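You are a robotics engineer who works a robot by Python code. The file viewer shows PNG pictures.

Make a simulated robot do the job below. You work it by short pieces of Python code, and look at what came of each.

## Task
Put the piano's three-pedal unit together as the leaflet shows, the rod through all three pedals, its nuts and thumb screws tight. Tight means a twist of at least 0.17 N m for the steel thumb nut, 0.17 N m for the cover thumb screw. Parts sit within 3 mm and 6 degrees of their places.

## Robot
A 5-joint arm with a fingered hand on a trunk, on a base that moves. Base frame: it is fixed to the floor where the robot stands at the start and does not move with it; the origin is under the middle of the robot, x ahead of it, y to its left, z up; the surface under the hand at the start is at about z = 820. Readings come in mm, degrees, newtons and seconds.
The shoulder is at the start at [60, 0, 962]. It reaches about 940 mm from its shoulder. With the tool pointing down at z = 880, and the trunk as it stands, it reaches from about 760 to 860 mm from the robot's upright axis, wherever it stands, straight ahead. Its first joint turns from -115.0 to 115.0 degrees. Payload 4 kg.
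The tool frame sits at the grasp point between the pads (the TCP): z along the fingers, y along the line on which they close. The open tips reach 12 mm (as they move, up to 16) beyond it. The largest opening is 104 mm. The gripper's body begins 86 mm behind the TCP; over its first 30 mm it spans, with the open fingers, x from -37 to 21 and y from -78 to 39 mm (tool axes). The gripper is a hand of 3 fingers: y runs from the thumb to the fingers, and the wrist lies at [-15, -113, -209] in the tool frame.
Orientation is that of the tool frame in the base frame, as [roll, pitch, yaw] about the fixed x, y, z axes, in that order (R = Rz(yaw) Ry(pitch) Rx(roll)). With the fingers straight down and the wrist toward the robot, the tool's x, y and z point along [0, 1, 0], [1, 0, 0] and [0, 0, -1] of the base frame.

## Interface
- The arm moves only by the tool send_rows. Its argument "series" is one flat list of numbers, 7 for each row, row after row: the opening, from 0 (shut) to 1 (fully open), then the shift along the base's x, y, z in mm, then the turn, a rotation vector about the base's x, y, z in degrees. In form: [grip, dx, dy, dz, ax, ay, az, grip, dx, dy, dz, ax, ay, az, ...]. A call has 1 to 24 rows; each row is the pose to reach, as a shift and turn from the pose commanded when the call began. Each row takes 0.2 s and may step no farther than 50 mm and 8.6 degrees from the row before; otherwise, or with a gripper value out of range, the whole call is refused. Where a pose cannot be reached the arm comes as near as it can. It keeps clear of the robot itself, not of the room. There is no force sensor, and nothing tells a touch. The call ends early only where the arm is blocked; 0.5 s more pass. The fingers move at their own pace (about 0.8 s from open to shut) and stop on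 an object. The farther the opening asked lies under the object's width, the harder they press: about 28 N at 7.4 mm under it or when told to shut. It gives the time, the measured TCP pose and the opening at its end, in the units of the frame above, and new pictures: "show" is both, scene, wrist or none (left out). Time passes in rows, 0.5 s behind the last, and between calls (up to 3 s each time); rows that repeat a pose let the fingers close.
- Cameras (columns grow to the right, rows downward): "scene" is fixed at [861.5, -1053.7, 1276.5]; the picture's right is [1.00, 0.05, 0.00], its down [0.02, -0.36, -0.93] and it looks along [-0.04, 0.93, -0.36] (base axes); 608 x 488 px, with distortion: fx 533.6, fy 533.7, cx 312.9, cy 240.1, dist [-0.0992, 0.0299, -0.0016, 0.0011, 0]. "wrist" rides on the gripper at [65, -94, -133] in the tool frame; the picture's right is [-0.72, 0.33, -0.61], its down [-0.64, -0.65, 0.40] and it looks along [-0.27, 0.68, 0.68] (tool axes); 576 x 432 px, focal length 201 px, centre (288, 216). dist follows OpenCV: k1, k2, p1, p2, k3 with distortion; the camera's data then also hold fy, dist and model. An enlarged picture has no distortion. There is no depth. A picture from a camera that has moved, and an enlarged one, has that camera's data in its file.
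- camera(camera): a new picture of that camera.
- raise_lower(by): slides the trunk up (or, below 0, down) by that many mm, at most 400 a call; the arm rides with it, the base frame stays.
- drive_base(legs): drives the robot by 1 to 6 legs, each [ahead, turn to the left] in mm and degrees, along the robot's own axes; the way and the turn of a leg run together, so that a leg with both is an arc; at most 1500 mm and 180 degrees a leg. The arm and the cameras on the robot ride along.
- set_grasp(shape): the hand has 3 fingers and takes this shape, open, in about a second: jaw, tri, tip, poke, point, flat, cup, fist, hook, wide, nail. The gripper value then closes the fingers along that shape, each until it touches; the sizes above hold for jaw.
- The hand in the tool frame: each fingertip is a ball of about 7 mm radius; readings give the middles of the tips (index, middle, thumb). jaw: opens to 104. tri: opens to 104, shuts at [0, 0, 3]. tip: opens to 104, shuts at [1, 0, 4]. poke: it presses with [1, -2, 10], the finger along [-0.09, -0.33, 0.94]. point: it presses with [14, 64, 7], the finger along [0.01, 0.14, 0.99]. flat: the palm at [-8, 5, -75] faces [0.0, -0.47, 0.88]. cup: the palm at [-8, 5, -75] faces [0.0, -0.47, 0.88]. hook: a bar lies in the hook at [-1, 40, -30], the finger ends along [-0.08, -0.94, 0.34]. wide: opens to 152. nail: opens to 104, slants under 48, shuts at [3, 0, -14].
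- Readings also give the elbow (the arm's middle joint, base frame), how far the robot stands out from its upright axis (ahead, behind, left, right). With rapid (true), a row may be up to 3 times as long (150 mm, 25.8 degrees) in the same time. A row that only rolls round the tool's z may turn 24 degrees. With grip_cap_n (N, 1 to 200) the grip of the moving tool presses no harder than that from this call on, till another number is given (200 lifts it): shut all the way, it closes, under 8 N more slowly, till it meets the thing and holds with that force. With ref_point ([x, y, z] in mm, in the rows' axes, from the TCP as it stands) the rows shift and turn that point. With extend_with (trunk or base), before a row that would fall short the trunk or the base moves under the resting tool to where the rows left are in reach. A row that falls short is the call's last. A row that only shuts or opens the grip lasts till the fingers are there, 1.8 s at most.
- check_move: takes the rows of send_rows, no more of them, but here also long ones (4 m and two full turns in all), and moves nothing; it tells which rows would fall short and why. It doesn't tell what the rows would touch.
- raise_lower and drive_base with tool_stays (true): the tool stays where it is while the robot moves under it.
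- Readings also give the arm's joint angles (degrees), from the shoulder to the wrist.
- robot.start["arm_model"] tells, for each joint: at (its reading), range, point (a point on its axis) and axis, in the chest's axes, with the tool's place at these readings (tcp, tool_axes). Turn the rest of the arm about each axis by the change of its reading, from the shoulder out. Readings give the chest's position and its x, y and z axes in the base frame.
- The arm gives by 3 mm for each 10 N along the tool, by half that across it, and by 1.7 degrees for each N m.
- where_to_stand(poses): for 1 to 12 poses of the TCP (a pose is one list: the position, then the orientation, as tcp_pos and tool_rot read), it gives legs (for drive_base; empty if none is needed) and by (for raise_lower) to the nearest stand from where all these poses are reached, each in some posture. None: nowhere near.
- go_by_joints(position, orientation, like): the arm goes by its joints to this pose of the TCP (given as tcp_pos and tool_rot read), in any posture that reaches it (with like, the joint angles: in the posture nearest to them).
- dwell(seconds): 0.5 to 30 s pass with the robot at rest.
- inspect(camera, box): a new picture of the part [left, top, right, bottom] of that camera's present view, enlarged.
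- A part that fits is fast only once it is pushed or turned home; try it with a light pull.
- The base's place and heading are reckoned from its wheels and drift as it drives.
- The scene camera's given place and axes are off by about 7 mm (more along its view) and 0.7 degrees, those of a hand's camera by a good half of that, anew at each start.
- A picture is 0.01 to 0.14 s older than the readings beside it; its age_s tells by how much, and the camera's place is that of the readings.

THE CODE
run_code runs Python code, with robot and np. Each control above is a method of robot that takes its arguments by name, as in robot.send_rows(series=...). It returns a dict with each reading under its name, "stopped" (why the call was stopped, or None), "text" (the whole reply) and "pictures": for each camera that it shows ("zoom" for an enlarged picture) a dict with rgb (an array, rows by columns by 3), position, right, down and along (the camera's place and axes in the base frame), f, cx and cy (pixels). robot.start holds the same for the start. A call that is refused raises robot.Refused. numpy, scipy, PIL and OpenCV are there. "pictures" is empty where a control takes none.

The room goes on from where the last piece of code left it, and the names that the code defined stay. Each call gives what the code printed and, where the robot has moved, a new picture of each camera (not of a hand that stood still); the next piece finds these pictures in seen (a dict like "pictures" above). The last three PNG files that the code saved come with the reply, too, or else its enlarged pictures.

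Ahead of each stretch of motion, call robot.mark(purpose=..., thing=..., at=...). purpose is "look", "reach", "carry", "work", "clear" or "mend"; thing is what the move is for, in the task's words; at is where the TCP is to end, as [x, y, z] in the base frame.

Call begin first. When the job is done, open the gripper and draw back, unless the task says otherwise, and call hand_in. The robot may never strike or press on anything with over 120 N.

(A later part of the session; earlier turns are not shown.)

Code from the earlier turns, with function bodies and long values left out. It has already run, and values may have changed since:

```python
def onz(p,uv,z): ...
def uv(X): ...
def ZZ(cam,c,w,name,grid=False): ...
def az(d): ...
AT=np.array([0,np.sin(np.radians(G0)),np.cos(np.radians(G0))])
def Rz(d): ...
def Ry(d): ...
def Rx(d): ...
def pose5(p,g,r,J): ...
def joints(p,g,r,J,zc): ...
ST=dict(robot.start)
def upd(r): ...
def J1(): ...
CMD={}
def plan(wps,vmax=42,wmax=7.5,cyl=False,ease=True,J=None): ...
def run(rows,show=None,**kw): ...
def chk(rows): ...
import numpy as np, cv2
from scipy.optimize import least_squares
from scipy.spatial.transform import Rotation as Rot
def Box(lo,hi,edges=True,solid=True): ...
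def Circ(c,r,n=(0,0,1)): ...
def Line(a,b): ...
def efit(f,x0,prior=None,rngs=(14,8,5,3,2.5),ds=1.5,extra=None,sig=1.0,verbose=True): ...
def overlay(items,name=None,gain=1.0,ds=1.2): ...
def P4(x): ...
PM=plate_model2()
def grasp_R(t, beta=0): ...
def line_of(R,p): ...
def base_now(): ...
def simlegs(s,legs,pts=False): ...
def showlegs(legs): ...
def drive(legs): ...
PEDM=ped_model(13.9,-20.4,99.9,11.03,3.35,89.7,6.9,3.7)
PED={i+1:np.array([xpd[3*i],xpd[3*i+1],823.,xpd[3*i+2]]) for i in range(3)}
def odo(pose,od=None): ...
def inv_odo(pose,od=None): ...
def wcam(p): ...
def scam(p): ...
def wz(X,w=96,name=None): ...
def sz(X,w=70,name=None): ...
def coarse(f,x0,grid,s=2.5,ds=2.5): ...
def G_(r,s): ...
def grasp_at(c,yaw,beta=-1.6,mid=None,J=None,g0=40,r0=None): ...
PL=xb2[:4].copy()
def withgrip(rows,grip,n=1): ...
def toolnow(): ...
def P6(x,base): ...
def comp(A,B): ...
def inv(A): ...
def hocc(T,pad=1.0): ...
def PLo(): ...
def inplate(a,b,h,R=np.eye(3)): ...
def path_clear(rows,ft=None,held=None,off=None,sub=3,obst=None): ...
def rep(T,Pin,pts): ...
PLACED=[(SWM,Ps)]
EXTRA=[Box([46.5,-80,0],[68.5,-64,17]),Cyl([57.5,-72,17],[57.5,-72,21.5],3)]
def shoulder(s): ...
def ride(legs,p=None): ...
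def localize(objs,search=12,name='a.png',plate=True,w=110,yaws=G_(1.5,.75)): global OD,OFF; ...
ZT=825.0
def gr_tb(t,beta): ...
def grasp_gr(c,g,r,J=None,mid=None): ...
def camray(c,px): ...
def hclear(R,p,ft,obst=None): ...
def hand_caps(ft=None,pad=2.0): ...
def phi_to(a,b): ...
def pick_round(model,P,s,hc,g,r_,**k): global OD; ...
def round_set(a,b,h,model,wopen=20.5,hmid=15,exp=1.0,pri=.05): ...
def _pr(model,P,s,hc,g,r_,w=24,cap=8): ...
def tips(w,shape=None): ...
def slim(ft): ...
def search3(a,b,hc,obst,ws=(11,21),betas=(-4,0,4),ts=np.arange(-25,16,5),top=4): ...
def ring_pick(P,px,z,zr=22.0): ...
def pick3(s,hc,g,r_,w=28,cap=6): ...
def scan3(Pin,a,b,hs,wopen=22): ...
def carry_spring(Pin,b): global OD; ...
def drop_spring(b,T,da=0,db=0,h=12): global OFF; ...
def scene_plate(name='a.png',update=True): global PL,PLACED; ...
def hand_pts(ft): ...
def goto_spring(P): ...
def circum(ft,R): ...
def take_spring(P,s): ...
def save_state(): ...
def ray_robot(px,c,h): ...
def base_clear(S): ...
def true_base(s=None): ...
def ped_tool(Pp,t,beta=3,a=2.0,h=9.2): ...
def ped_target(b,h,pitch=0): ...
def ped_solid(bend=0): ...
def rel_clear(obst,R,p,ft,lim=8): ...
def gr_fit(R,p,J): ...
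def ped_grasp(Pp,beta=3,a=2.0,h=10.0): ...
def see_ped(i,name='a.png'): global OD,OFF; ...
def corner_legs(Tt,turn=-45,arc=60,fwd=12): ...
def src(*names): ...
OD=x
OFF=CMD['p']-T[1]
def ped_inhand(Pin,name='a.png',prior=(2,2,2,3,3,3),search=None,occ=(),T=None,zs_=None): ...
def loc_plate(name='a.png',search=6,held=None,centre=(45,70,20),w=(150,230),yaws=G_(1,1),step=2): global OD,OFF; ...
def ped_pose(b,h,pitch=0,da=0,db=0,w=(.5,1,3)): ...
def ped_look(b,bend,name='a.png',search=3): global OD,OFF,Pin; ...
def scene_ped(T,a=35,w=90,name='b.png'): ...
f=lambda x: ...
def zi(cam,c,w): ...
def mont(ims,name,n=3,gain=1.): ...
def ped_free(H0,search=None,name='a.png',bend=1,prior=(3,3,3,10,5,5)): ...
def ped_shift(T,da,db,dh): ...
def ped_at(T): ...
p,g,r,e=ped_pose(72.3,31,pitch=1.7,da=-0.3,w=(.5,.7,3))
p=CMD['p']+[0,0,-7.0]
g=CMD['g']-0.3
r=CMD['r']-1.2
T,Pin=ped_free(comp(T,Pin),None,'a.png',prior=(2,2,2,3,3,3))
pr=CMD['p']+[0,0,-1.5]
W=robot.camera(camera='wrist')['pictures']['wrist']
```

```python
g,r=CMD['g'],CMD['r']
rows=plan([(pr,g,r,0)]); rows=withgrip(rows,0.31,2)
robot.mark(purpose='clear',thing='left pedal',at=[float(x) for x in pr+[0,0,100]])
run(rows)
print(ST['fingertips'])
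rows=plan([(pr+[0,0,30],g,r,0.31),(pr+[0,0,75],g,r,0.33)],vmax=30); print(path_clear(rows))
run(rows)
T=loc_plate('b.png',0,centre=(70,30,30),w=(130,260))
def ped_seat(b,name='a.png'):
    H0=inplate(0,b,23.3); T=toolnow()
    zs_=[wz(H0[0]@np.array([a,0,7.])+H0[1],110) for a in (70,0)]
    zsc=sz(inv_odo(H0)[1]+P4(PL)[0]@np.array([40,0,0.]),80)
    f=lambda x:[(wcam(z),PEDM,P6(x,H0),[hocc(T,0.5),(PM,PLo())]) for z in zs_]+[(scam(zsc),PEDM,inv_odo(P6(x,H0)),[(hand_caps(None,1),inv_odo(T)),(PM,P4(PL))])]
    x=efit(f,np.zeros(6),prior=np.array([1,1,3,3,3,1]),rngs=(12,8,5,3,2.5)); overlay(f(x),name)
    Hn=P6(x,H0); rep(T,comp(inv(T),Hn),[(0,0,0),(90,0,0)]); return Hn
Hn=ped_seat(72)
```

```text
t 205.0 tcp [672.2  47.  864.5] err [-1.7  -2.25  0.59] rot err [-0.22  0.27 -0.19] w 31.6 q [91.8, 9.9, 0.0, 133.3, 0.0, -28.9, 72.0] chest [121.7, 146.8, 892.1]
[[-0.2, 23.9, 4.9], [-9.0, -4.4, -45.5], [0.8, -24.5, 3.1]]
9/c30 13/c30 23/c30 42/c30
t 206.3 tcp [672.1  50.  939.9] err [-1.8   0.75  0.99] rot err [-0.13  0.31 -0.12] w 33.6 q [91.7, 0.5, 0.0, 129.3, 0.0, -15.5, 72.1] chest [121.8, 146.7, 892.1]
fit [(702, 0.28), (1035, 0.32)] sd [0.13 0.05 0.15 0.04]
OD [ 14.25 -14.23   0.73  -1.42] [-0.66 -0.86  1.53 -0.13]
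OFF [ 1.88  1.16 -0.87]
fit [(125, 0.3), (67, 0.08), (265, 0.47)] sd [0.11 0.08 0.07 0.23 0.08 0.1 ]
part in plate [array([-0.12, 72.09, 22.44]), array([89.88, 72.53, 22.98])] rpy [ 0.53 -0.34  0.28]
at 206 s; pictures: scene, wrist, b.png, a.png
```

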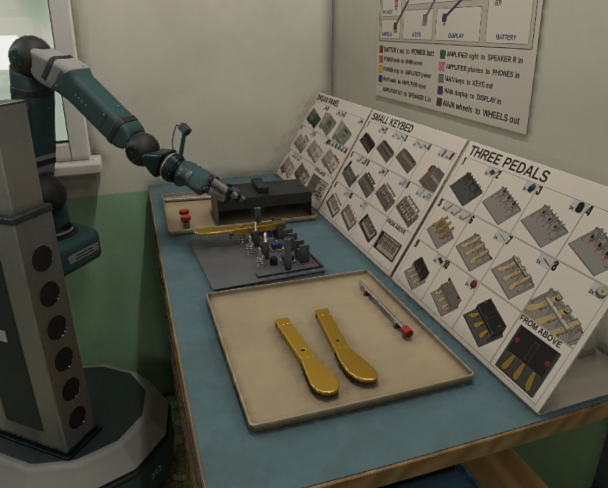

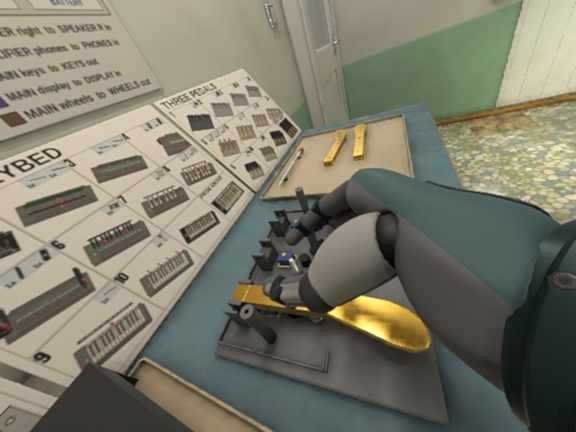

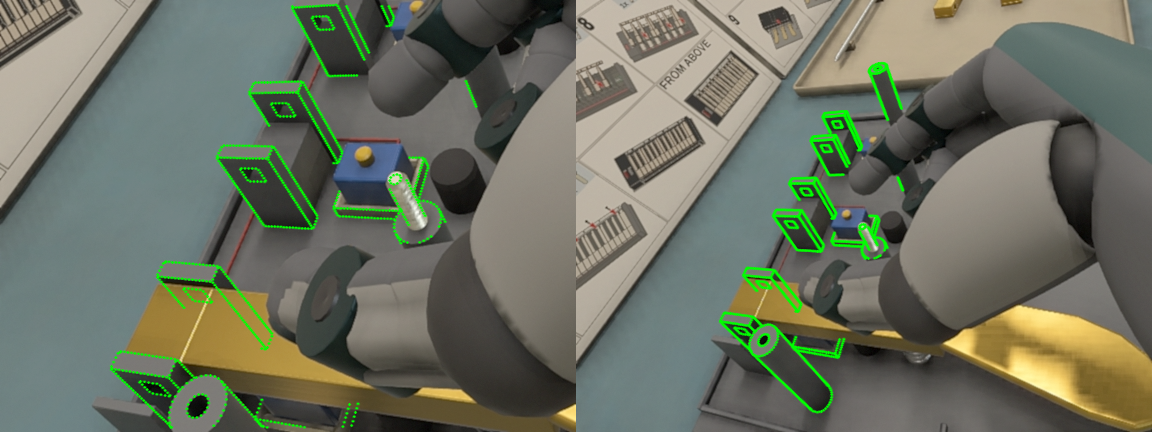

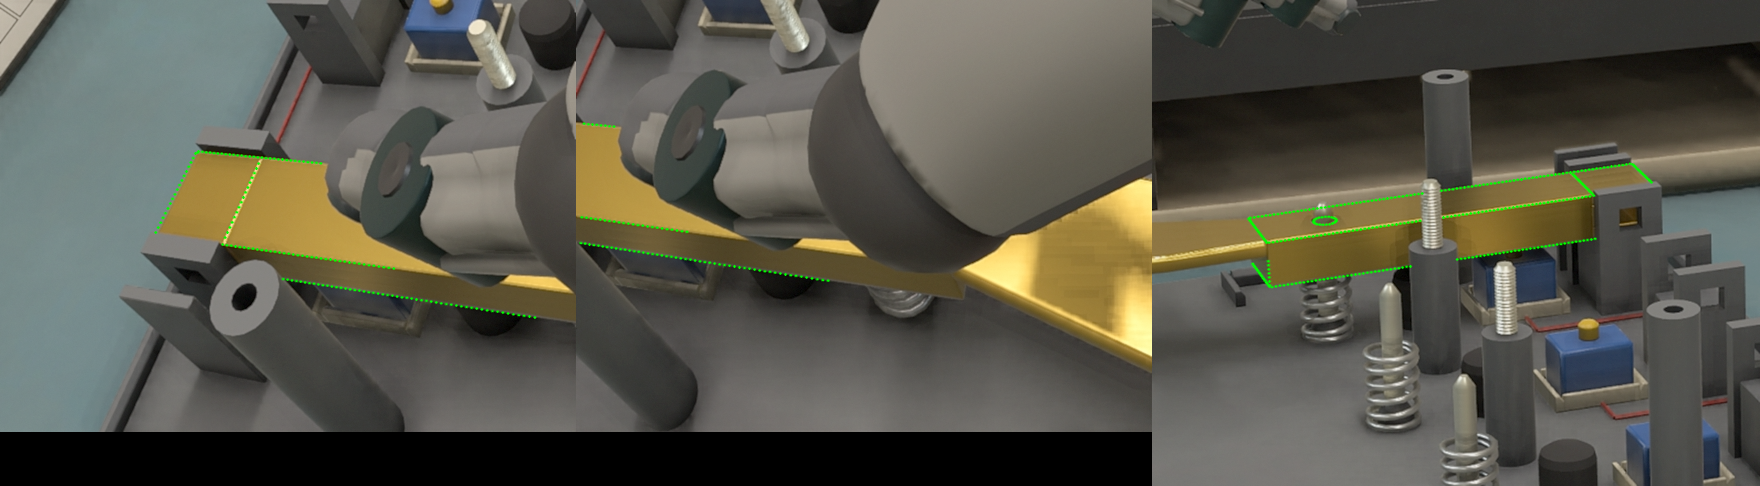

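```python
def add_ped(b,bend):
    global PLACED,EXTRA
    PLACED.append((ped_solid(bend),comp(P4(PL),(np.eye(3),np.array([0,b,22.7])))))
    EXTRA+= [Box(q['lo']+[0,b,22.7],q['hi']+[0,b,22.7]) for q in ped_solid(bend)]
add_ped(72,1)
def back_legs(Tt,u=105,arc=90):
    """reverse out of the corner into the lane and down it until the first joint lies in the roll axis's plane"""
    Wl,al=line_of(*Tt); n=np.array([-al[1],al[0]]); tb=true_base()
    def L(d): return [[d[0],0],[-arc,90-tb[2]],[d[1],0]]
    def e(d): s=simlegs(base_now(),L(d)); return [(shoulder(s)[:2]-Wl)@n,true_base(s)[0]-u]
    return L(least_squares(e,[-20.,-1200]).x)
for t in (45,50,54):
  for arc in (60,90):
    Tt=ped_tool(odo(P4(PED[2])),t,3,2,10); legs=back_legs(Tt,100,arc); showlegs(legs); e=simlegs(base_now(),legs); J=shoulder(e); g,r=gr_fit(Tt[0],Tt[1],J); print(t,true_base(e),g,r,np.linalg.norm((Tt[1]-J)[:2]),joints(Tt[1],g,r,J,892))
```

```text
legs [[-42.7, 0.0], [-60.0, 38.4], [-1356.0, 0.0]] centre [   85.08 -1351.12] heading 88.6 shoulder [   86.57 -1291.13] gaps (17, 25)
45 [  100.   -1346.48    90.  ] 53.45576532613589 61.51470122893913 815.5087109776399 (np.float64(67.36608237023702), np.float64(50.352998425661156), np.float64(61.805609892505295), np.float64(14.38562635569766), np.float64(633.8103510865955))
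legs [[-27.1, 0.0], [-90.0, 38.4], [-1340.5, 0.0]] centre [   85.08 -1351.12] heading 88.6 shoulder [   86.57 -1291.13] gaps (17, 24)
45 [  100.   -1346.48    90.  ] 53.45576532613589 61.51470122893922 815.5087109776514 (np.float64(67.36608237023712), np.float64(50.35299842566362), np.float64(61.80560989250078), np.float64(14.3856263556997), np.float64(633.8103510866069))
legs [[-42.7, 0.0], [-60.0, 38.4], [-1403.8, 0.0]] centre [   83.89 -1398.9 ] heading 88.6 shoulder [   85.38 -1338.92] gaps (17, 25)
50 [  100.   -1394.27    90.  ] 57.03367351642171 65.75580347036235 852.6399723993936 (np.float64(69.52389692589004), np.float64(57.56016248355861), np.float64(50.83834386593408), np.float64(14.567820134085608), np.float64(658.8215443803145))
legs [[-27.1, 0.0], [-90.0, 38.4], [-1388.3, 0.0]] centre [   83.89 -1398.9 ] heading 88.6 shoulder [   85.38 -1338.92] gaps (17, 24)
50 [  100.   -1394.27    90.  ] 57.0336735164217 65.75580347036187 852.639972399377 (np.float64(69.52389692588936), np.float64(57.56016248355425), np.float64(50.83834386594222), np.float64(14.567820134081828), np.float64(658.8215443802982))
legs [[-42.7, 0.0], [-60.0, 38.4], [-1438.1, 0.0]] centre [   83.04 -1433.13] heading 88.6 shoulder [   84.53 -1373.15] gaps (17, 25)
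54 [  100.   -1428.51    90.  ] 59.98151284462161 68.91790306481236 879.8644994998427 (np.float64(70.96715509090834), np.float64(64.22371424346912), np.float64(40.21636298554341), np.float64(15.57840992636585), np.float64(677.3022301037628))
legs [[-27.1, 0.0], [-90.0, 38.4], [-1422.5, 0.0]] centre [   83.04 -1433.13] heading 88.6 shoulder [   84.53 -1373.15] gaps (17, 24)
54 [  100.   -1428.51    90.  ] 59.98151284462161 68.91790306481212 879.8644994998541 (np.float64(70.96715509090795), np.float64(64.22371424347318), np.float64(40.21636298553561), np.float64(15.578409926369588), np.float64(677.3022301037743))
at 206 s; pictures: none, as the robot has not moved
```

```python
Tt=ped_tool(odo(P4(PED[2])),47,3,2,10); legs=back_legs(Tt,95,90); showlegs(legs)
robot.mark(purpose='reach',thing='middle pedal',at=[float(x) for x in Tt[1]])
run(plan([(CMD['p']+[0,0,28],CMD['g'],CMD['r'],0.36)]))
ride(legs)
drive(legs); print(true_base())
```

```text
legs [[-35.2, 0.0], [-90.0, 38.4], [-1359.5, 0.0]] centre [   79.45 -1376.38] heading 88.6 shoulder [   80.94 -1316.39] gaps (17, 25)
t 207.1 tcp [672.9  50.6 965.4] err [-1.    1.35 -1.51] rot err [0.03 0.15 0.05] w 35.2 q [91.6, -2.1, 0.0, 127.1, 0.0, -10.7, 72.1] chest [121.7, 146.8, 892.1]
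tcp rides u 628.0 675.0 v -1036.0 -5.0 z 967.0
 t 216.2 base [  591.   -1241.9    111.75] shoulder [   99.03 -1311.75   891.52] heading 90.45246784599338 tcp [  653.17 -1283.54   964.7 ] w 35.8
[  114.94 -1366.74    91.87]
at 216 s; pictures: scene, wrist
```

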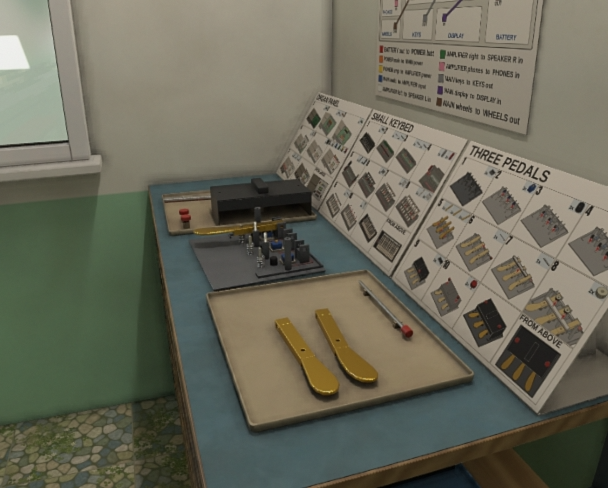

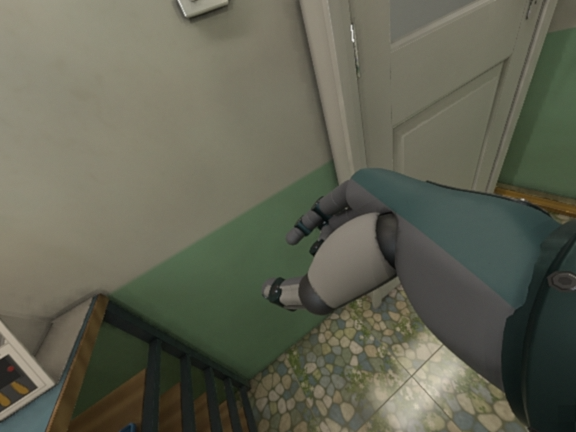

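```python
CMDs=dict(CMD)
def ped_pick_pose(i,beta=3,a=2.0,h=10.0):
    Pp=odo(P4(PED[i])); yaw=az(Pp[0][:,0])-90; return grasp_at(Pp[0]@np.array([a,0,h])+Pp[1],yaw,beta,g0=55,r0=63)
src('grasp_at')
x=ped_pick_pose(2); print(x)
```

```text
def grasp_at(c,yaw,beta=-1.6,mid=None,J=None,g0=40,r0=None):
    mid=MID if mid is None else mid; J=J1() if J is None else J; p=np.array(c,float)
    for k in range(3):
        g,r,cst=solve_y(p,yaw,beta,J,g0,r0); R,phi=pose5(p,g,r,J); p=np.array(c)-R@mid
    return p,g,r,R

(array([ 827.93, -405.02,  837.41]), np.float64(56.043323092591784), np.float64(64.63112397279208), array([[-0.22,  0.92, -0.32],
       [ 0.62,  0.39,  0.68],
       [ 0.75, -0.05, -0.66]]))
at 216 s; pictures: none, as the robot has not moved
```

```python
p,g,r,R=x; J=J1(); print(joints(p,g,r,J,892))
d=(p-J)[:2]; d=np.r_[d/np.linalg.norm(d),0]
rows=plan([(p+[0,0,55]-d*15,g,r,0.37)],cyl=True); print(len(rows),[uv(q[1]).round() for q in rows[::3]]); chk(rows)
run(rows)
T,Zs=localize([(PEDM,P4(PED[2]),170),(PEDM,P4(PED[3]),170)],search=21,plate=False)
```

```text
(np.float64(68.97524072028725), np.float64(51.036058036945434), np.float64(62.31267175316138), np.float64(10.607947117301407), np.float64(632.5117934673328))
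17 [array([  661., -1266.,   962.]), array([  697., -1153.,   947.]), array([  709., -1036.,   932.]), array([ 698., -918.,  918.]), array([ 668., -804.,  906.]), array([ 622., -703.,  894.])]
t 220.0 tcp [ 823.6 -418.3  893.2] err [0.4  0.96 0.79] rot err [ 0.1  -0.13  0.07] w 37.0 q [42.9, 44.5, 0.0, 64.7, 0.0, 14.6, 64.4] chest [590.9, -1241.5, 891.5]
fit [(226, 0.21), (284, 0.5)] sd [0.26 0.25 0.24 0.08]
OD [ 8.16 -5.32 -1.01 -1.66] change [-6.09  8.92 -1.74 -0.24]
OFF [ 0.44  0.72 -0.16]
at 220 s; pictures: scene, wrist, a.png
```

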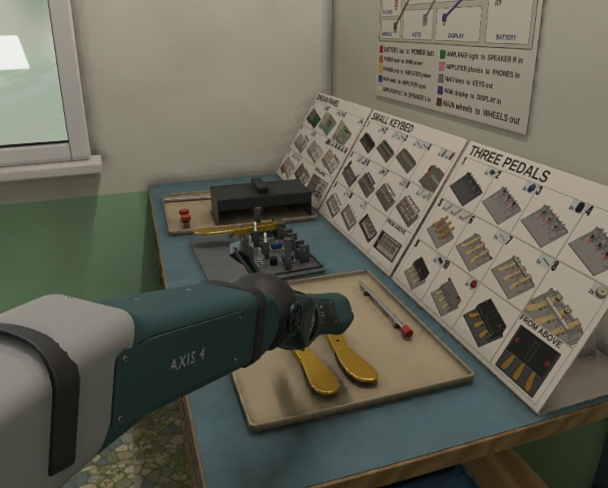

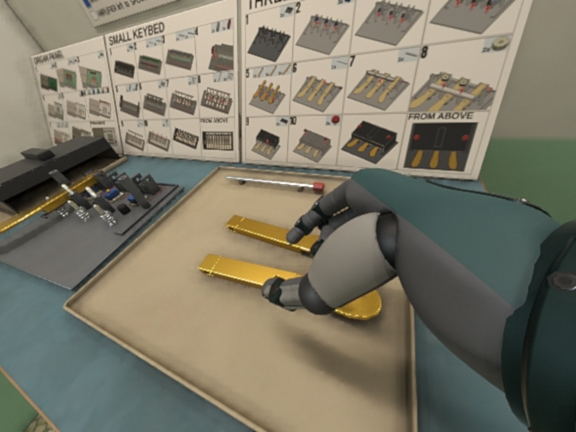

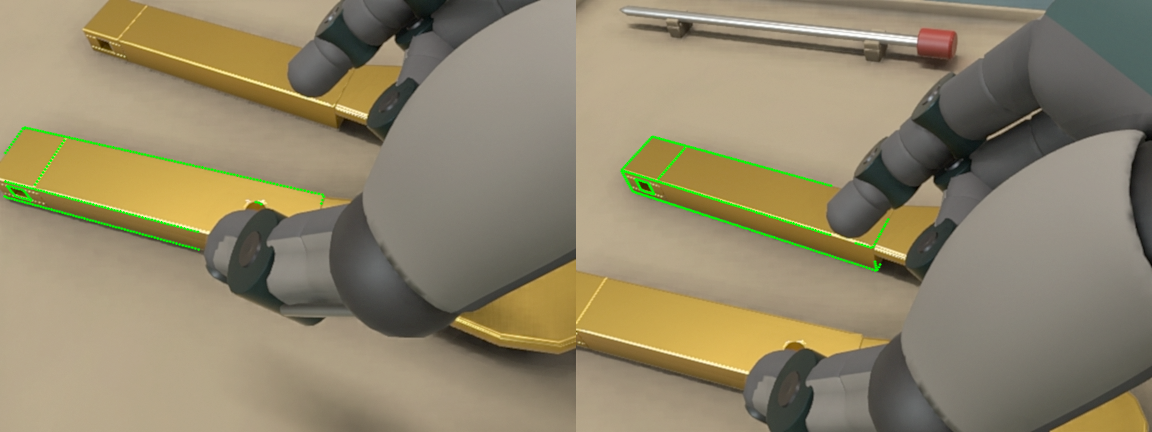

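```python
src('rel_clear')
p,g,r,R=ped_pick_pose(2,3,2.0,9.8); print(p,g,r,joints(p,g,r,J1(),892))
Pp=odo(P4(PED[2])); Ip=inv(Pp); Tl=comp(Ip,(R,p)); print('lean',Rot.from_matrix(Tl[0].T).as_euler('xyz',degrees=True))
ftn=np.array(ST['fingertips']); print(ftn,[Tl[0]@t+Tl[1] for t in ftn])
for nm,ob,P in (('mid',ped_solid(0),Pp),('right',ped_solid(-1),odo(P4(PED[3]))),('tray',[Box([-200,-200,-20],[200,200,0])],Pp)):
    Tl=comp(inv(P),(R,p)); print(nm,rel_clear(ob,Tl[0],Tl[1],ftn))
```

```text
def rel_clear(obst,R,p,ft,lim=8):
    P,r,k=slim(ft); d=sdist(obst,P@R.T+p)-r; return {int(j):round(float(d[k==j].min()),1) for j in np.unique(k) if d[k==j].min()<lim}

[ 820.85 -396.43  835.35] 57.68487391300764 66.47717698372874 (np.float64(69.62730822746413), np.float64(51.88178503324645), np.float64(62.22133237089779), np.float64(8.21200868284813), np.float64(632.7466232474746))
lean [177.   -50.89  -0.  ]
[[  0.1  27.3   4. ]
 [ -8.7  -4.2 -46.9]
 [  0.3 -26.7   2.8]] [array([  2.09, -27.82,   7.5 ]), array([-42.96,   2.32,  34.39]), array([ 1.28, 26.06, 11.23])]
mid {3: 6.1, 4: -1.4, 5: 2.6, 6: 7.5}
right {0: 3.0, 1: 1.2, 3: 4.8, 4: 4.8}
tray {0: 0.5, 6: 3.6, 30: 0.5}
at 220 s; pictures: none, as the robot has not moved
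```

```python
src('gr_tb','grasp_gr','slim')
def ped_pick2(i,t,beta=3,a=2.0,h=10.0,w=32,others=()):
    Pp=odo(P4(PED[i])); g,r=gr_tb(t,beta)[:2]; out=grasp_gr(Pp[0]@np.array([a,0,h])+Pp[1],g,r); p=out[0]; R=pose5(p,g,r,J1())[0]
    Tl=comp(inv(Pp),(R,p)); print(t,'g,r',g,r,'ped in tool',Rot.from_matrix(Tl[0].T).as_euler('xyz',degrees=True),'pinch yaw',az(Tl[0][:,1]))
    ft=np.array([[0.1,w/2+8.3,4.5],[-8.8,-4.3,-46],[0.5,-w/2-8.4,3]])
    for nm,ob,P in [('own',ped_solid(BENDS[i]),Pp),('tray',[Box([-200,-200,-20],[200,200,0])],Pp)]+[(j,ped_solid(BENDS[j]),odo(P4(PED[j]))) for j in others]:
        Tl=comp(inv(P),(R,p)); print('  ',nm,rel_clear(ob,Tl[0],Tl[1],ft))
    return p,g,r
BENDS={1:1,2:0,3:-1}
for t in (50,48,46): ped_pick2(2,t,others=(3,))
```

```text
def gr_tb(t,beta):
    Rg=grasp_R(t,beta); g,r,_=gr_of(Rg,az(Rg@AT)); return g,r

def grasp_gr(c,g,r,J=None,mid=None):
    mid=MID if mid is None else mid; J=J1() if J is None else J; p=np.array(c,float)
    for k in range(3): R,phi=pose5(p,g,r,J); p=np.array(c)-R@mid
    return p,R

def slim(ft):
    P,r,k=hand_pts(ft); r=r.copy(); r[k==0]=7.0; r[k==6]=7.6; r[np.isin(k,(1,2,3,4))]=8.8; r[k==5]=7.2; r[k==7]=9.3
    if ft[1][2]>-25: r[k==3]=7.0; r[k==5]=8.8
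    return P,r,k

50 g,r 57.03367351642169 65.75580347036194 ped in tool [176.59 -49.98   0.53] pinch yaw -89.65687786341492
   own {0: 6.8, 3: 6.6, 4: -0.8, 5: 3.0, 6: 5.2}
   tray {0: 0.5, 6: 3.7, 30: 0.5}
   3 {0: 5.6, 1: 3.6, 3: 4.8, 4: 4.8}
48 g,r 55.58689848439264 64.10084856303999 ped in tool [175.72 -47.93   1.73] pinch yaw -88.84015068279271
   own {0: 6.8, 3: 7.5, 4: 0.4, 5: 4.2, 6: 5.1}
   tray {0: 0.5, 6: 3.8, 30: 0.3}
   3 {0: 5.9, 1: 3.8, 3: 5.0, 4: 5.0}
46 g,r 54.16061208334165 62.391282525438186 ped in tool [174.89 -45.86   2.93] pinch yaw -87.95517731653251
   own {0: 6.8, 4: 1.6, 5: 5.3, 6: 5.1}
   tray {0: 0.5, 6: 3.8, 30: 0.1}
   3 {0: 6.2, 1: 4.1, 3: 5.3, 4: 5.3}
at 220 s; pictures: none, as the robot has not moved
```

```python
p,g,r=ped_pick2(2,48,h=10.3,others=(3,))
pg=p+OFF
rows=plan([(pg+[0,0,22],g,r,0.31),(pg+[0,0,1.5],g,r,0.31)],vmax=20); run(rows)
T=see_ped(2); Tl=comp(inv(odo(P4(PED[2]))),T); print([Tl[0]@np.array(t)+Tl[1] for t in ST['fingertips']])
```

```text
48 g,r 55.58689848439264 64.10084856303999 ped in tool [175.72 -47.93   1.73] pinch yaw -88.84015068279271
   own {0: 6.8, 3: 7.7, 4: 0.7, 5: 4.5, 6: 5.1}
   tray {0: 0.8, 6: 4.1, 30: 0.6}
   3 {0: 6.0, 1: 4.0, 3: 5.2, 4: 5.2}
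t 221.4 tcp [ 818.5 -395.4  838.3] err [-2.82  0.2   0.96] rot err [ 0.36  0.15 -0.07] w 32.9 q [42.1, 52.3, 0.0, 59.7, 0.0, 12.2, 64.3] chest [590.8, -1241.5, 891.5]
fit [(247, 0.16), (163, 0.14)] sd [0.18 0.18 0.19 0.05]
OD [ 7.85 -5.1  -0.66 -1.45] [-0.31  0.22  0.35  0.21] OFF [ 1.94 -0.12 -0.65]
[array([  2.88, -21.68,  10.03]), array([-40.68,   3.33,  38.52]), array([ 1.79, 24.89, 13.48])]
at 221 s; pictures: scene, wrist, a.png
```

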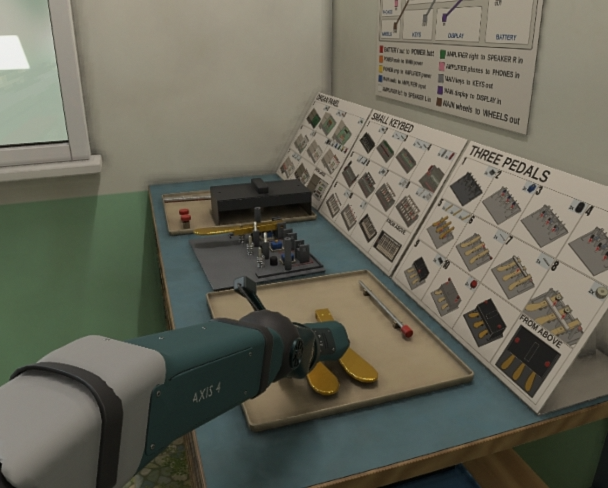

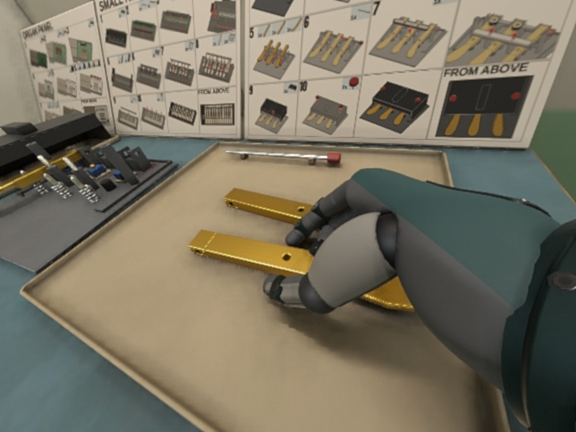

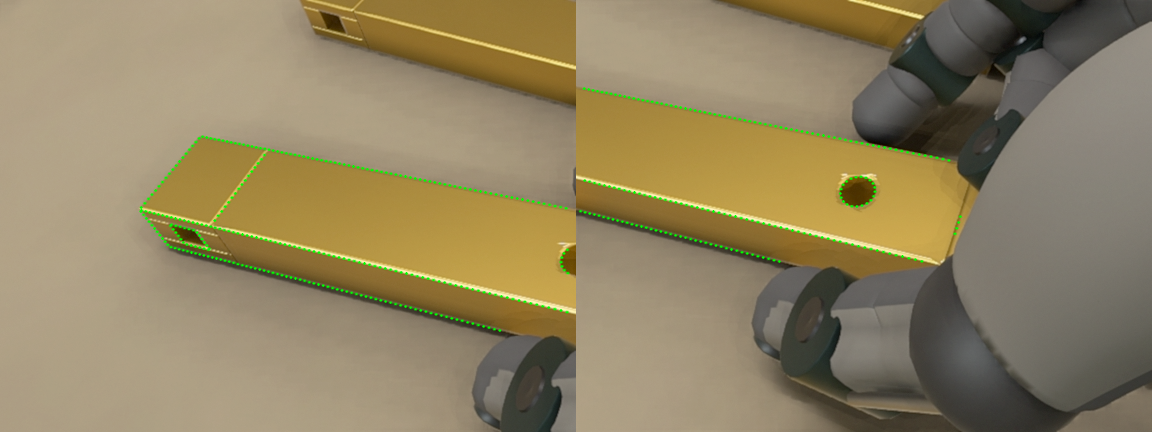

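```python
Pp=odo(P4(PED[2])); p1=CMD['p']+Pp[0]@np.array([-0.3,-1.2,-1.7])
rows=plan([(p1,g,r,0.31)]); rows=withgrip(rows,0,1)
run(rows,grip_cap_n=20); print(ST['fingertips'])
T=toolnow(); Pin=comp(inv(T),Pp)
robot.mark(purpose='carry',thing='middle pedal',at=[float(x) for x in inplate(0,0,35)[1]])
run(plan([(p1+[0,0,45],g,r,0)],vmax=14)); print(ST['fingertips'])
# pivots about the pinch until the toe rests on the middle finger
m=np.array([0.4,0,3.4]); D=(Ry(0),np.zeros(3))
def pivot(Pin,deg):
    Rr=Ry(deg); return comp((Rr,m-Rr@m),Pin)
Pg=pivot(Pin,-9); print(Rot.from_matrix(Pg[0]).as_euler('xyz',degrees=True))
T,Pin=ped_inhand(Pg,search={2:G_(2,1),3:G_(4,2),4:G_(4,2),5:G_(4,1)}); print(Pin[1],Rot.from_matrix(Pin[0]).as_euler('xyz',degrees=True))
```

```text
t 223.0 tcp [ 821.2 -395.   836.8] err [-1.34  0.41  1.16] rot err [0.08 0.04 0.01] w 17.9 q [42.2, 52.5, 0.0, 59.6, 0.0, 12.2, 64.3] chest [590.9, -1241.4, 891.5]
[[0.7, 15.2, 4.2], [-9.1, -3.3, -53.0], [0.2, -16.2, 3.3]]
t 224.5 tcp [ 821.5 -395.3  879.8] err [-1.04  0.11 -0.84] rot err [ 0.08  0.04 -0.09] w 14.4 q [42.2, 50.1, 0.0, 56.5, 0.0, 17.6, 64.2] chest [591.1, -1241.2, 891.0]
[[4.4, 14.4, 3.7], [-9.0, -2.6, -59.1], [-8.2, -13.8, 1.5]]
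[175.63 -57.15   1.67]
fit [(28, 0.6), (35, 0.5)] sd [0.49 0.25 0.36 0.88 1.75 1.08]
in hand change [-0.26  0.05 -0.4   4.87 -3.58  5.18]
tips on pedal [array([  4.76, -14.25,  13.09]), array([-2.34, 14.24,  3.25])]
[-9.2   0.1   6.46] [-172.17  -53.4    -7.24]
at 224 s; pictures: scene, wrist, a.png
```

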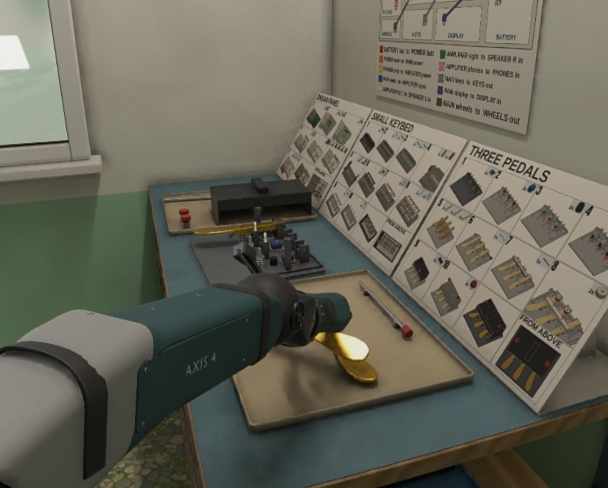

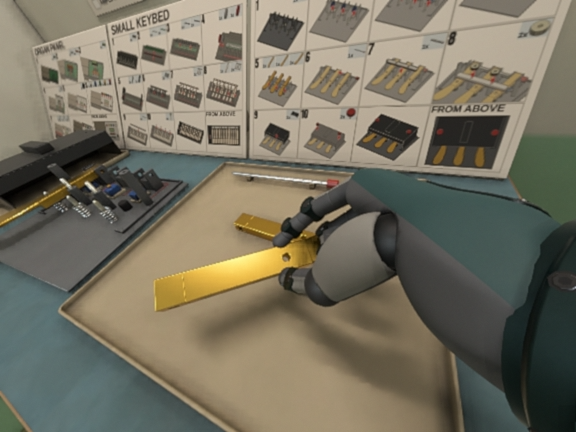

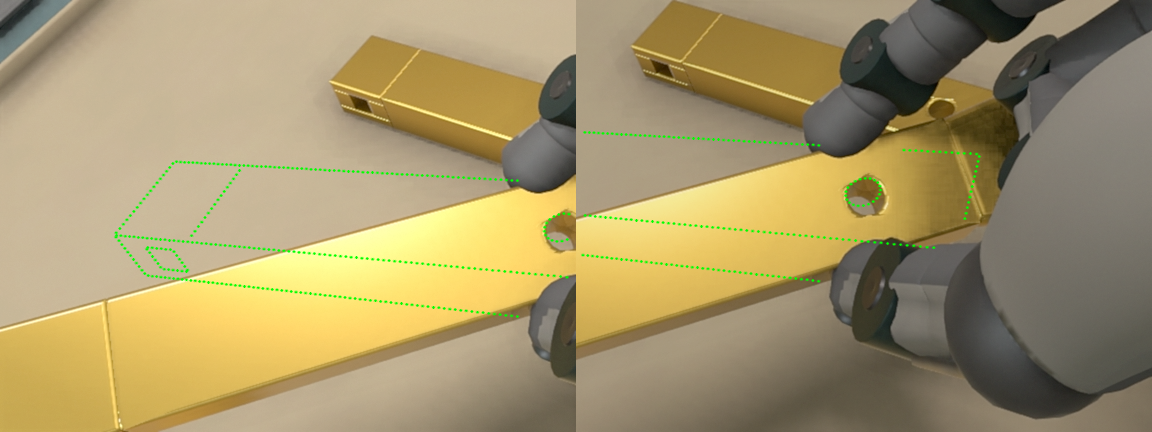

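```python
r_=upd(robot.dwell(seconds=1.0)); print(ST['clock'],ST['fingertips'],ST['width'])
```

```text
225.5 [[10.7, 1.3, -0.3], [-9.1, -2.2, -59.2], [4.1, -6.0, -0.1]] 14.8
at 226 s; pictures: scene, wrist
```

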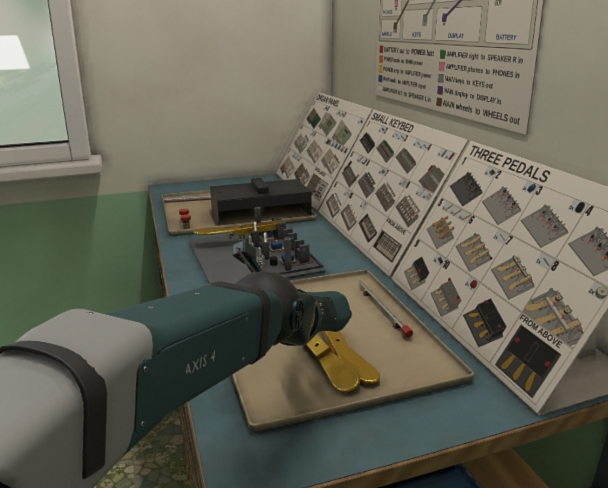

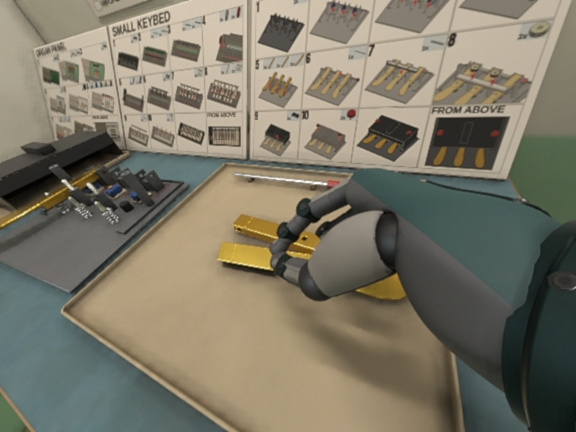

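```python
robot.mark(purpose='mend',thing='middle pedal',at=[float(x) for x in CMD['p']])
mont([zi('scene',(335,360),100),zi('wrist',(300,255),200)],'a.png',2)
```

```text
at 226 s; pictures: a.png
```

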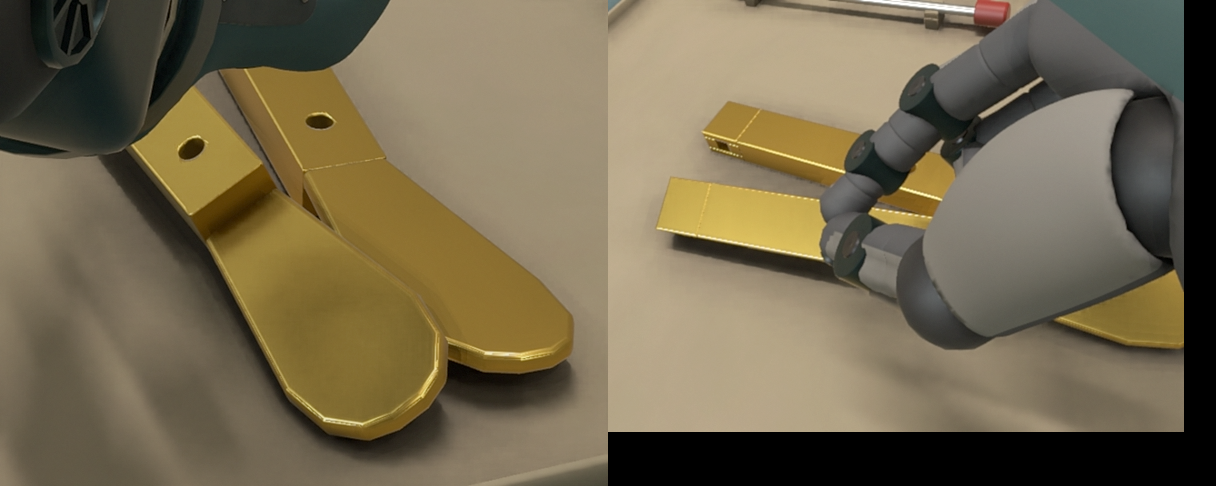

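```python
T=toolnow(); print(T[1],ST['tcp_pos'])
zs_s=ZZ('scene',(335,360),100,None); zs_w=[ZZ('wrist',(260,250),110,None),ZZ('wrist',(300,240),200,None)]
cS=scam(zs_s); cW=wcam(zs_w[0])
# right pedal
f=lambda x:[(wcam(z),PEDM,odo(P4(x)),[hocc(T,1)]) for z in zs_w[:1]]+[(cS,PEDM,P4(x),[(hand_caps(None,3),inv_odo(T))])]
x3=efit(f,coarse(f,PED[3],{0:G_(6,1.5),1:G_(6,1.5),3:G_(3,1)}),prior=np.array([5,5,.1,3]),rngs=(10,6,4,2.5)); print(x3,x3-PED[3]); overlay(f(x3),'b.png')
# middle pedal: guess from hole (scene) and heel (wrist)
def onplane_c(c,px,z):
    o,d=camray(c,px); return o+d*(z-o[2])/d[2]
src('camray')
hole=onplane_c(cS,(192,147),ZT+17); heel=inv_odo((np.eye(3),onplane_c(wcam(zs_w[1]),(663-608,202),ZT+17+OD[2])))[1]
print(hole,heel,np.linalg.norm(heel-hole),az(heel-hole))
```

```text
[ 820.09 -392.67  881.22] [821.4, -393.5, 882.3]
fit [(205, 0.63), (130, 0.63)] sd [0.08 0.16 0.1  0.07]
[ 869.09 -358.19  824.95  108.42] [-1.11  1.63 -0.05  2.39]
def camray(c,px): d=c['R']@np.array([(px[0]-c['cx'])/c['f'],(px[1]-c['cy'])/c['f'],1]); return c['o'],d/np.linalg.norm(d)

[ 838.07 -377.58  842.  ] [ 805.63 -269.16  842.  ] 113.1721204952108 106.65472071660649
at 226 s; pictures: b.png
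```

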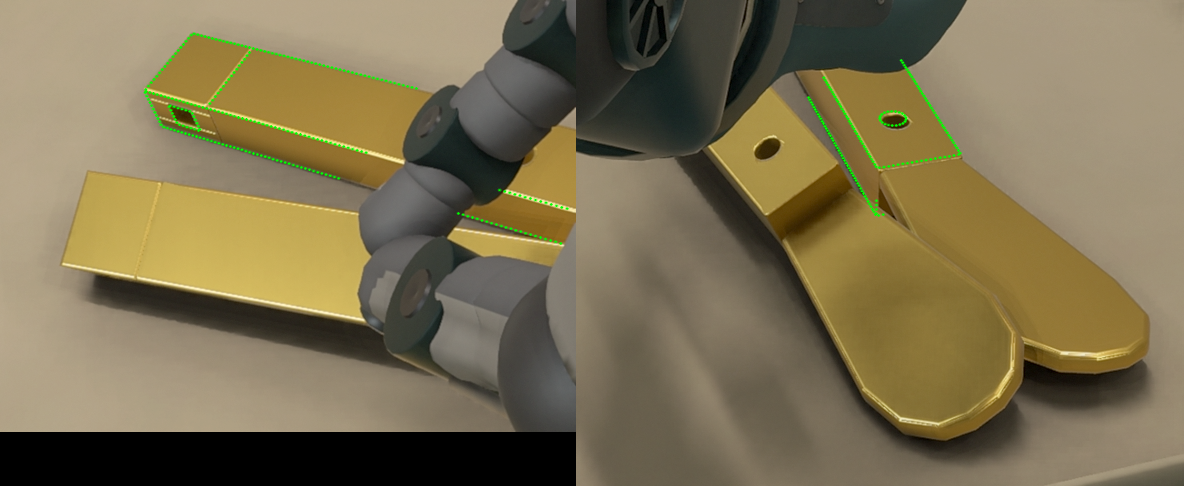

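```python
PED[3]=x3
def updown(x):  # x: position of the hole on the upturned face, yaw, roll, pitch
    R=Rz(x[3])@Ry(x[5])@Rx(180+x[4]); return (R,np.array(x[:3],float))
oc_w=[hocc(T,1)]; 
f=lambda x:[(wcam(z),PEDM,odo(updown(x)),oc_w) for z in zs_w]+[(cS,PEDM,updown(x),[(hand_caps(None,3),inv_odo(T))])]
best=None
for z0 in (17,21,25):
    hole=onplane_c(cS,(192,147),ZT+z0)
    x0=np.r_[hole,120,-30,0]
    x=coarse(f,x0,{3:G_(9,1.5),4:G_(20,5),5:G_(4,2)},s=3)
    x=efit(f,x,prior=np.array([10,10,10,10,20,10]),rngs=(14,10,6,4,2.5)); print(x)
    if z0==21: xm=x
overlay(f(xm),'a.png')
```

```text
fit [(191, 0.49), (192, 0.41), (82, 0.56)] sd [0.09 0.76 0.56 0.1  0.31 0.19]
[ 837.68 -375.92  840.26  116.69  -27.24    1.03]
fit [(191, 0.5), (192, 0.41), (82, 0.57)] sd [0.09 0.75 0.55 0.1  0.31 0.19]
[ 837.68 -376.02  840.33  116.69  -27.24    1.01]
fit [(191, 0.5), (192, 0.41), (82, 0.57)] sd [0.09 0.75 0.55 0.1  0.31 0.19]
[ 837.68 -376.11  840.39  116.7   -27.25    0.99]
at 226 s; pictures: a.png
```

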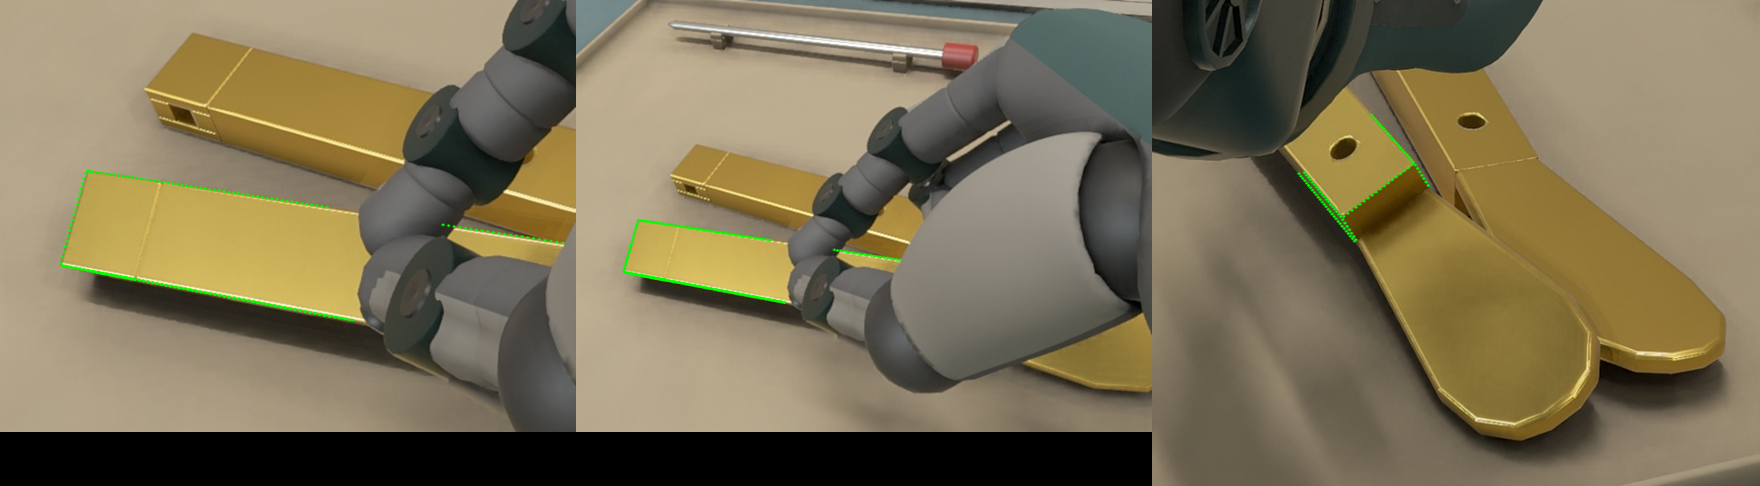

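```python
PEDU=PEDM+[Circ([0,0,0],3.9),Line([80,-11,0],[80,11,0])]
print([ (q['k'],{k:np.round(v,2).tolist() for k,v in q.items() if k in('lo','hi','c','r','a','b')}) for q in PEDM])
f=lambda x:[(wcam(z),PEDU,odo(updown(x)),oc_w) for z in zs_w]+[(cS,PEDU,updown(x),[(hand_caps(None,3),inv_odo(T))])]
def exu(x):
    R,t=updown(x); c=np.array([[100,s*11,14] for s in (1,-1)])@R.T+t; return np.array([(c[:,2].min()-ZT)/0.3])
xm=efit(f,xm+[0,-4,4,0,0,1],prior=np.array([10,10,10,10,20,10]),rngs=(14,10,6,4,2.5),extra=exu); print(xm,uv(xm[:3])); overlay(f(xm),'a.png')
print(true_base(),uv(np.r_[PED[3][:3]]))
for t in (25,30,35,40,42,45,48,-35,-40,-45,-48,-55,-70,-85):
    Rg=grasp_R(t,0); print(t,'delta',round(-az(Rg@AT)+az(Rg[:,1]),1),np.round(gr_tb(t,0),1))
```

```text
[('box', {'lo': [-20.4, -11.03, 0.0], 'hi': [99.9, 11.03, 13.9]}), ('circ', {'c': [0.0, 0.0, 13.9], 'r': 3.35}), ('line', {'a': [80.2, -10.03, 13.9], 'b': [80.2, 10.03, 13.9]}), ('line', {'a': [93.4, 11.03, 10.6], 'b': [93.4, 11.03, 3.2]}), ('line', {'a': [93.4, 11.03, 3.2], 'b': [86.0, 11.03, 3.2]}), ('line', {'a': [86.0, 11.03, 3.2], 'b': [86.0, 11.03, 10.6]}), ('line', {'a': [86.0, 11.03, 10.6], 'b': [93.4, 11.03, 10.6]}), ('line', {'a': [93.4, -11.03, 10.6], 'b': [93.4, -11.03, 3.2]}), ('line', {'a': [93.4, -11.03, 3.2], 'b': [86.0, -11.03, 3.2]}), ('line', {'a': [86.0, -11.03, 3.2], 'b': [86.0, -11.03, 10.6]}), ('line', {'a': [86.0, -11.03, 10.6], 'b': [93.4, -11.03, 10.6]}), ('box', {'lo': [-105.0, -13.0, 8.9], 'hi': [-20.1, 13.0, 13.6]})]
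fit [(201, 0.74), (200, 0.31), (95, 0.67)] sd [0.09 0.27 0.23 0.07 0.32 0.11]
[ 837.62 -379.3   842.76  116.94  -27.49    0.32] [ 642.62 -657.66  842.76]
[  118.5  -1377.39    91.91] [ 679.61 -649.42  824.95]
25 delta -29.3 [43.6 37.8]
30 delta -33.6 [46.2 43.8]
35 delta -37.3 [49.1 49.3]
40 delta -40.5 [52.3 54.4]
42 delta -41.6 [53.6 56.2]
45 delta -43.2 [55.6 59. ]
48 delta -44.6 [57.7 61.5]
-35 delta 37.3 [ 49.1 -49.3]
-40 delta 40.5 [ 52.3 -54.4]
-45 delta 43.2 [ 55.6 -59. ]
-48 delta 44.6 [ 57.7 -61.5]
-55 delta 47.4 [ 62.7 -67.1]
-70 delta 51.3 [ 74.1 -77.6]
-85 delta 52.9 [ 86. -87.]
at 226 s; pictures: a.png
```

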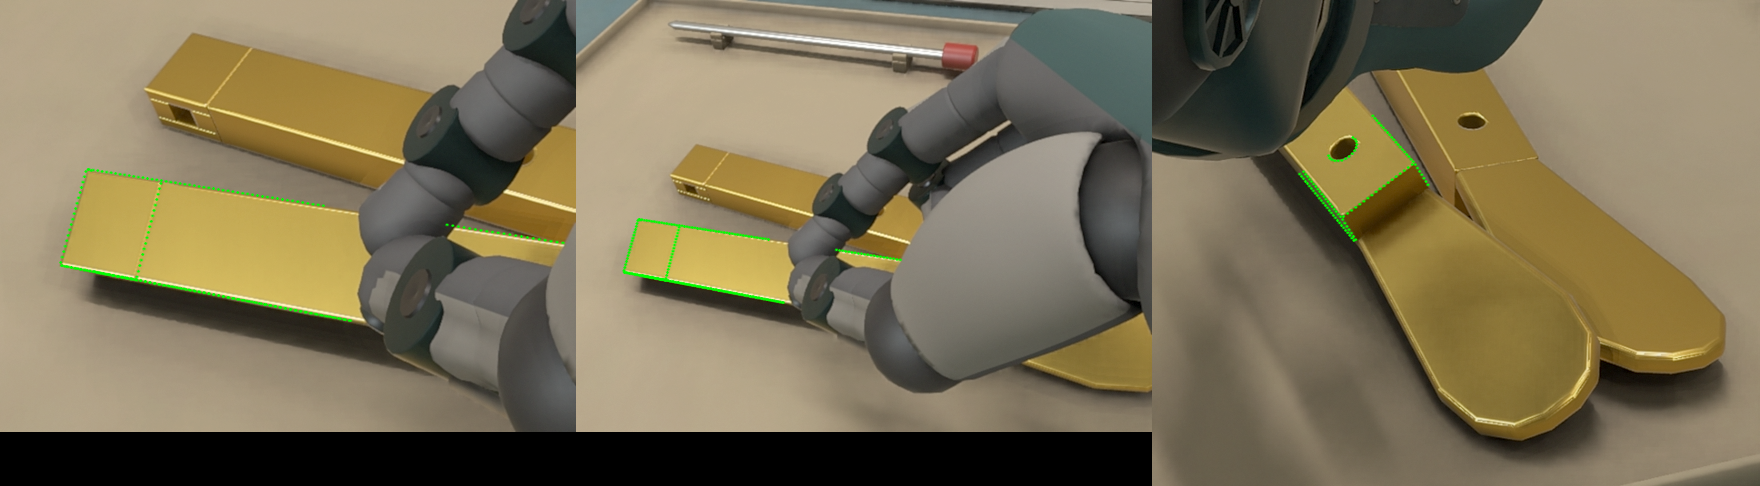

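```python
Pu=odo(updown(xm)); Fh=(Rz(az(Pu[0][:,0])),Pu[1])
g,r=gr_tb(46,0); w=38
ft=np.array([[0.1,w/2+8.3,4.2],[-8.8,-4.3,-46.5],[0.4,-w/2-8.0,2.9]])
def idx_at(y,z,x=0): 
    c=Fh[0]@np.array([x,y,0.])+Fh[1]; c[2]=z+OD[2]; return grasp_gr(c,g,r,mid=ft[0])
for y,z in ((-25,862),(-25,847.5),(-18,847.5),(-3,847.5)):
    p,R=idx_at(y,z); print(y,z,p)
    for nm,ob,P in [('own',ped_solid(0),Pu),('right',ped_solid(-1),odo(P4(PED[3])))]:
        Tl=comp(inv(P),(R,p)); print('  ',nm,rel_clear(ob,Tl[0],Tl[1],ft))
OFF=CMD['p']-T[1]; print(OFF,CMD['p'])
```

```text
-25 862 [ 838.78 -390.12  864.18]
   own {}
   right {}
-25 847.5 [ 838.78 -390.12  849.68]
   own {0: 6.4}
   right {0: 1.6, 30: 1.3}
-18 847.5 [ 832.54 -393.26  849.68]
   own {0: 0.2, 30: 5.1}
   right {0: 4.5, 30: 4.0}
-3 847.5 [ 819.18 -400.    849.68]
   own {0: -4.2, 1: 2.1, 30: -5.2}
   right {}
[ 2.46 -2.75 -0.58] [ 822.54 -395.41  880.64]
at 226 s; pictures: none, as the robot has not moved
```

```python
pa=idx_at(-24,864)[0]+OFF; pb=idx_at(-23,848)[0]+OFF; pc=idx_at(-2,847.5)[0]+OFF
robot.mark(purpose='mend',thing='middle pedal',at=[float(x) for x in pc])
gp=w/104
rows=plan([(pa+[0,0,8],g,r,gp)],vmax=8); rows=[(gp,)+q[1:] for q in rows]+plan([(pa+[0,0,8],g,r,gp)])[-1:]
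run(rows,grip_cap_n=9); print(ST['fingertips'])
T=toolnow(); OFF=CMD['p']-T[1]; print(OFF)
ft=np.array(ST['fingertips']); pb=idx_at(-23,848.3)[0]+OFF; pc=idx_at(-2,847.8)[0]+OFF
rows=plan([(pb,g,r,gp)],vmax=12); run(rows)
rows=plan([(pc,g,r,gp)],vmax=6); run(rows); print(ST['fingertips'])
```

```text
t 227.0 tcp [ 840.3 -392.7  875.2] err [-0.05  0.62  1.59] rot err [ 0.33  0.   -0.16] w 35.7 q [43.3, 52.2, 0.0, 53.8, 0.0, 17.5, 60.0] chest [591.0, -1241.6, 891.0]
[[0.4, 27.0, 3.5], [-9.1, -2.8, -46.2], [-0.1, -26.8, 2.8]]
[ 0.5  -0.63 -1.65]
t 228.2 tcp [ 838.2 -390.8  848.3] err [0.56 0.45 0.17] rot err [ 0.27  0.13 -0.13] w 35.7 q [43.1, 54.0, 0.0, 54.7, 0.0, 14.8, 60.1] chest [591.1, -1241.5, 891.0]
t 229.6 tcp [ 819.  -400.2  848.9] err [0.07 0.49 1.27] rot err [ 0.21  0.03 -0.28] w 36.5 q [42.1, 50.6, 0.0, 61.1, 0.0, 11.7, 60.1] chest [591.1, -1241.5, 891.0]
[[-0.8, 27.6, 4.7], [-9.1, -2.8, -46.2], [-0.1, -26.8, 2.8]]
at 230 s; pictures: scene, wrist
```

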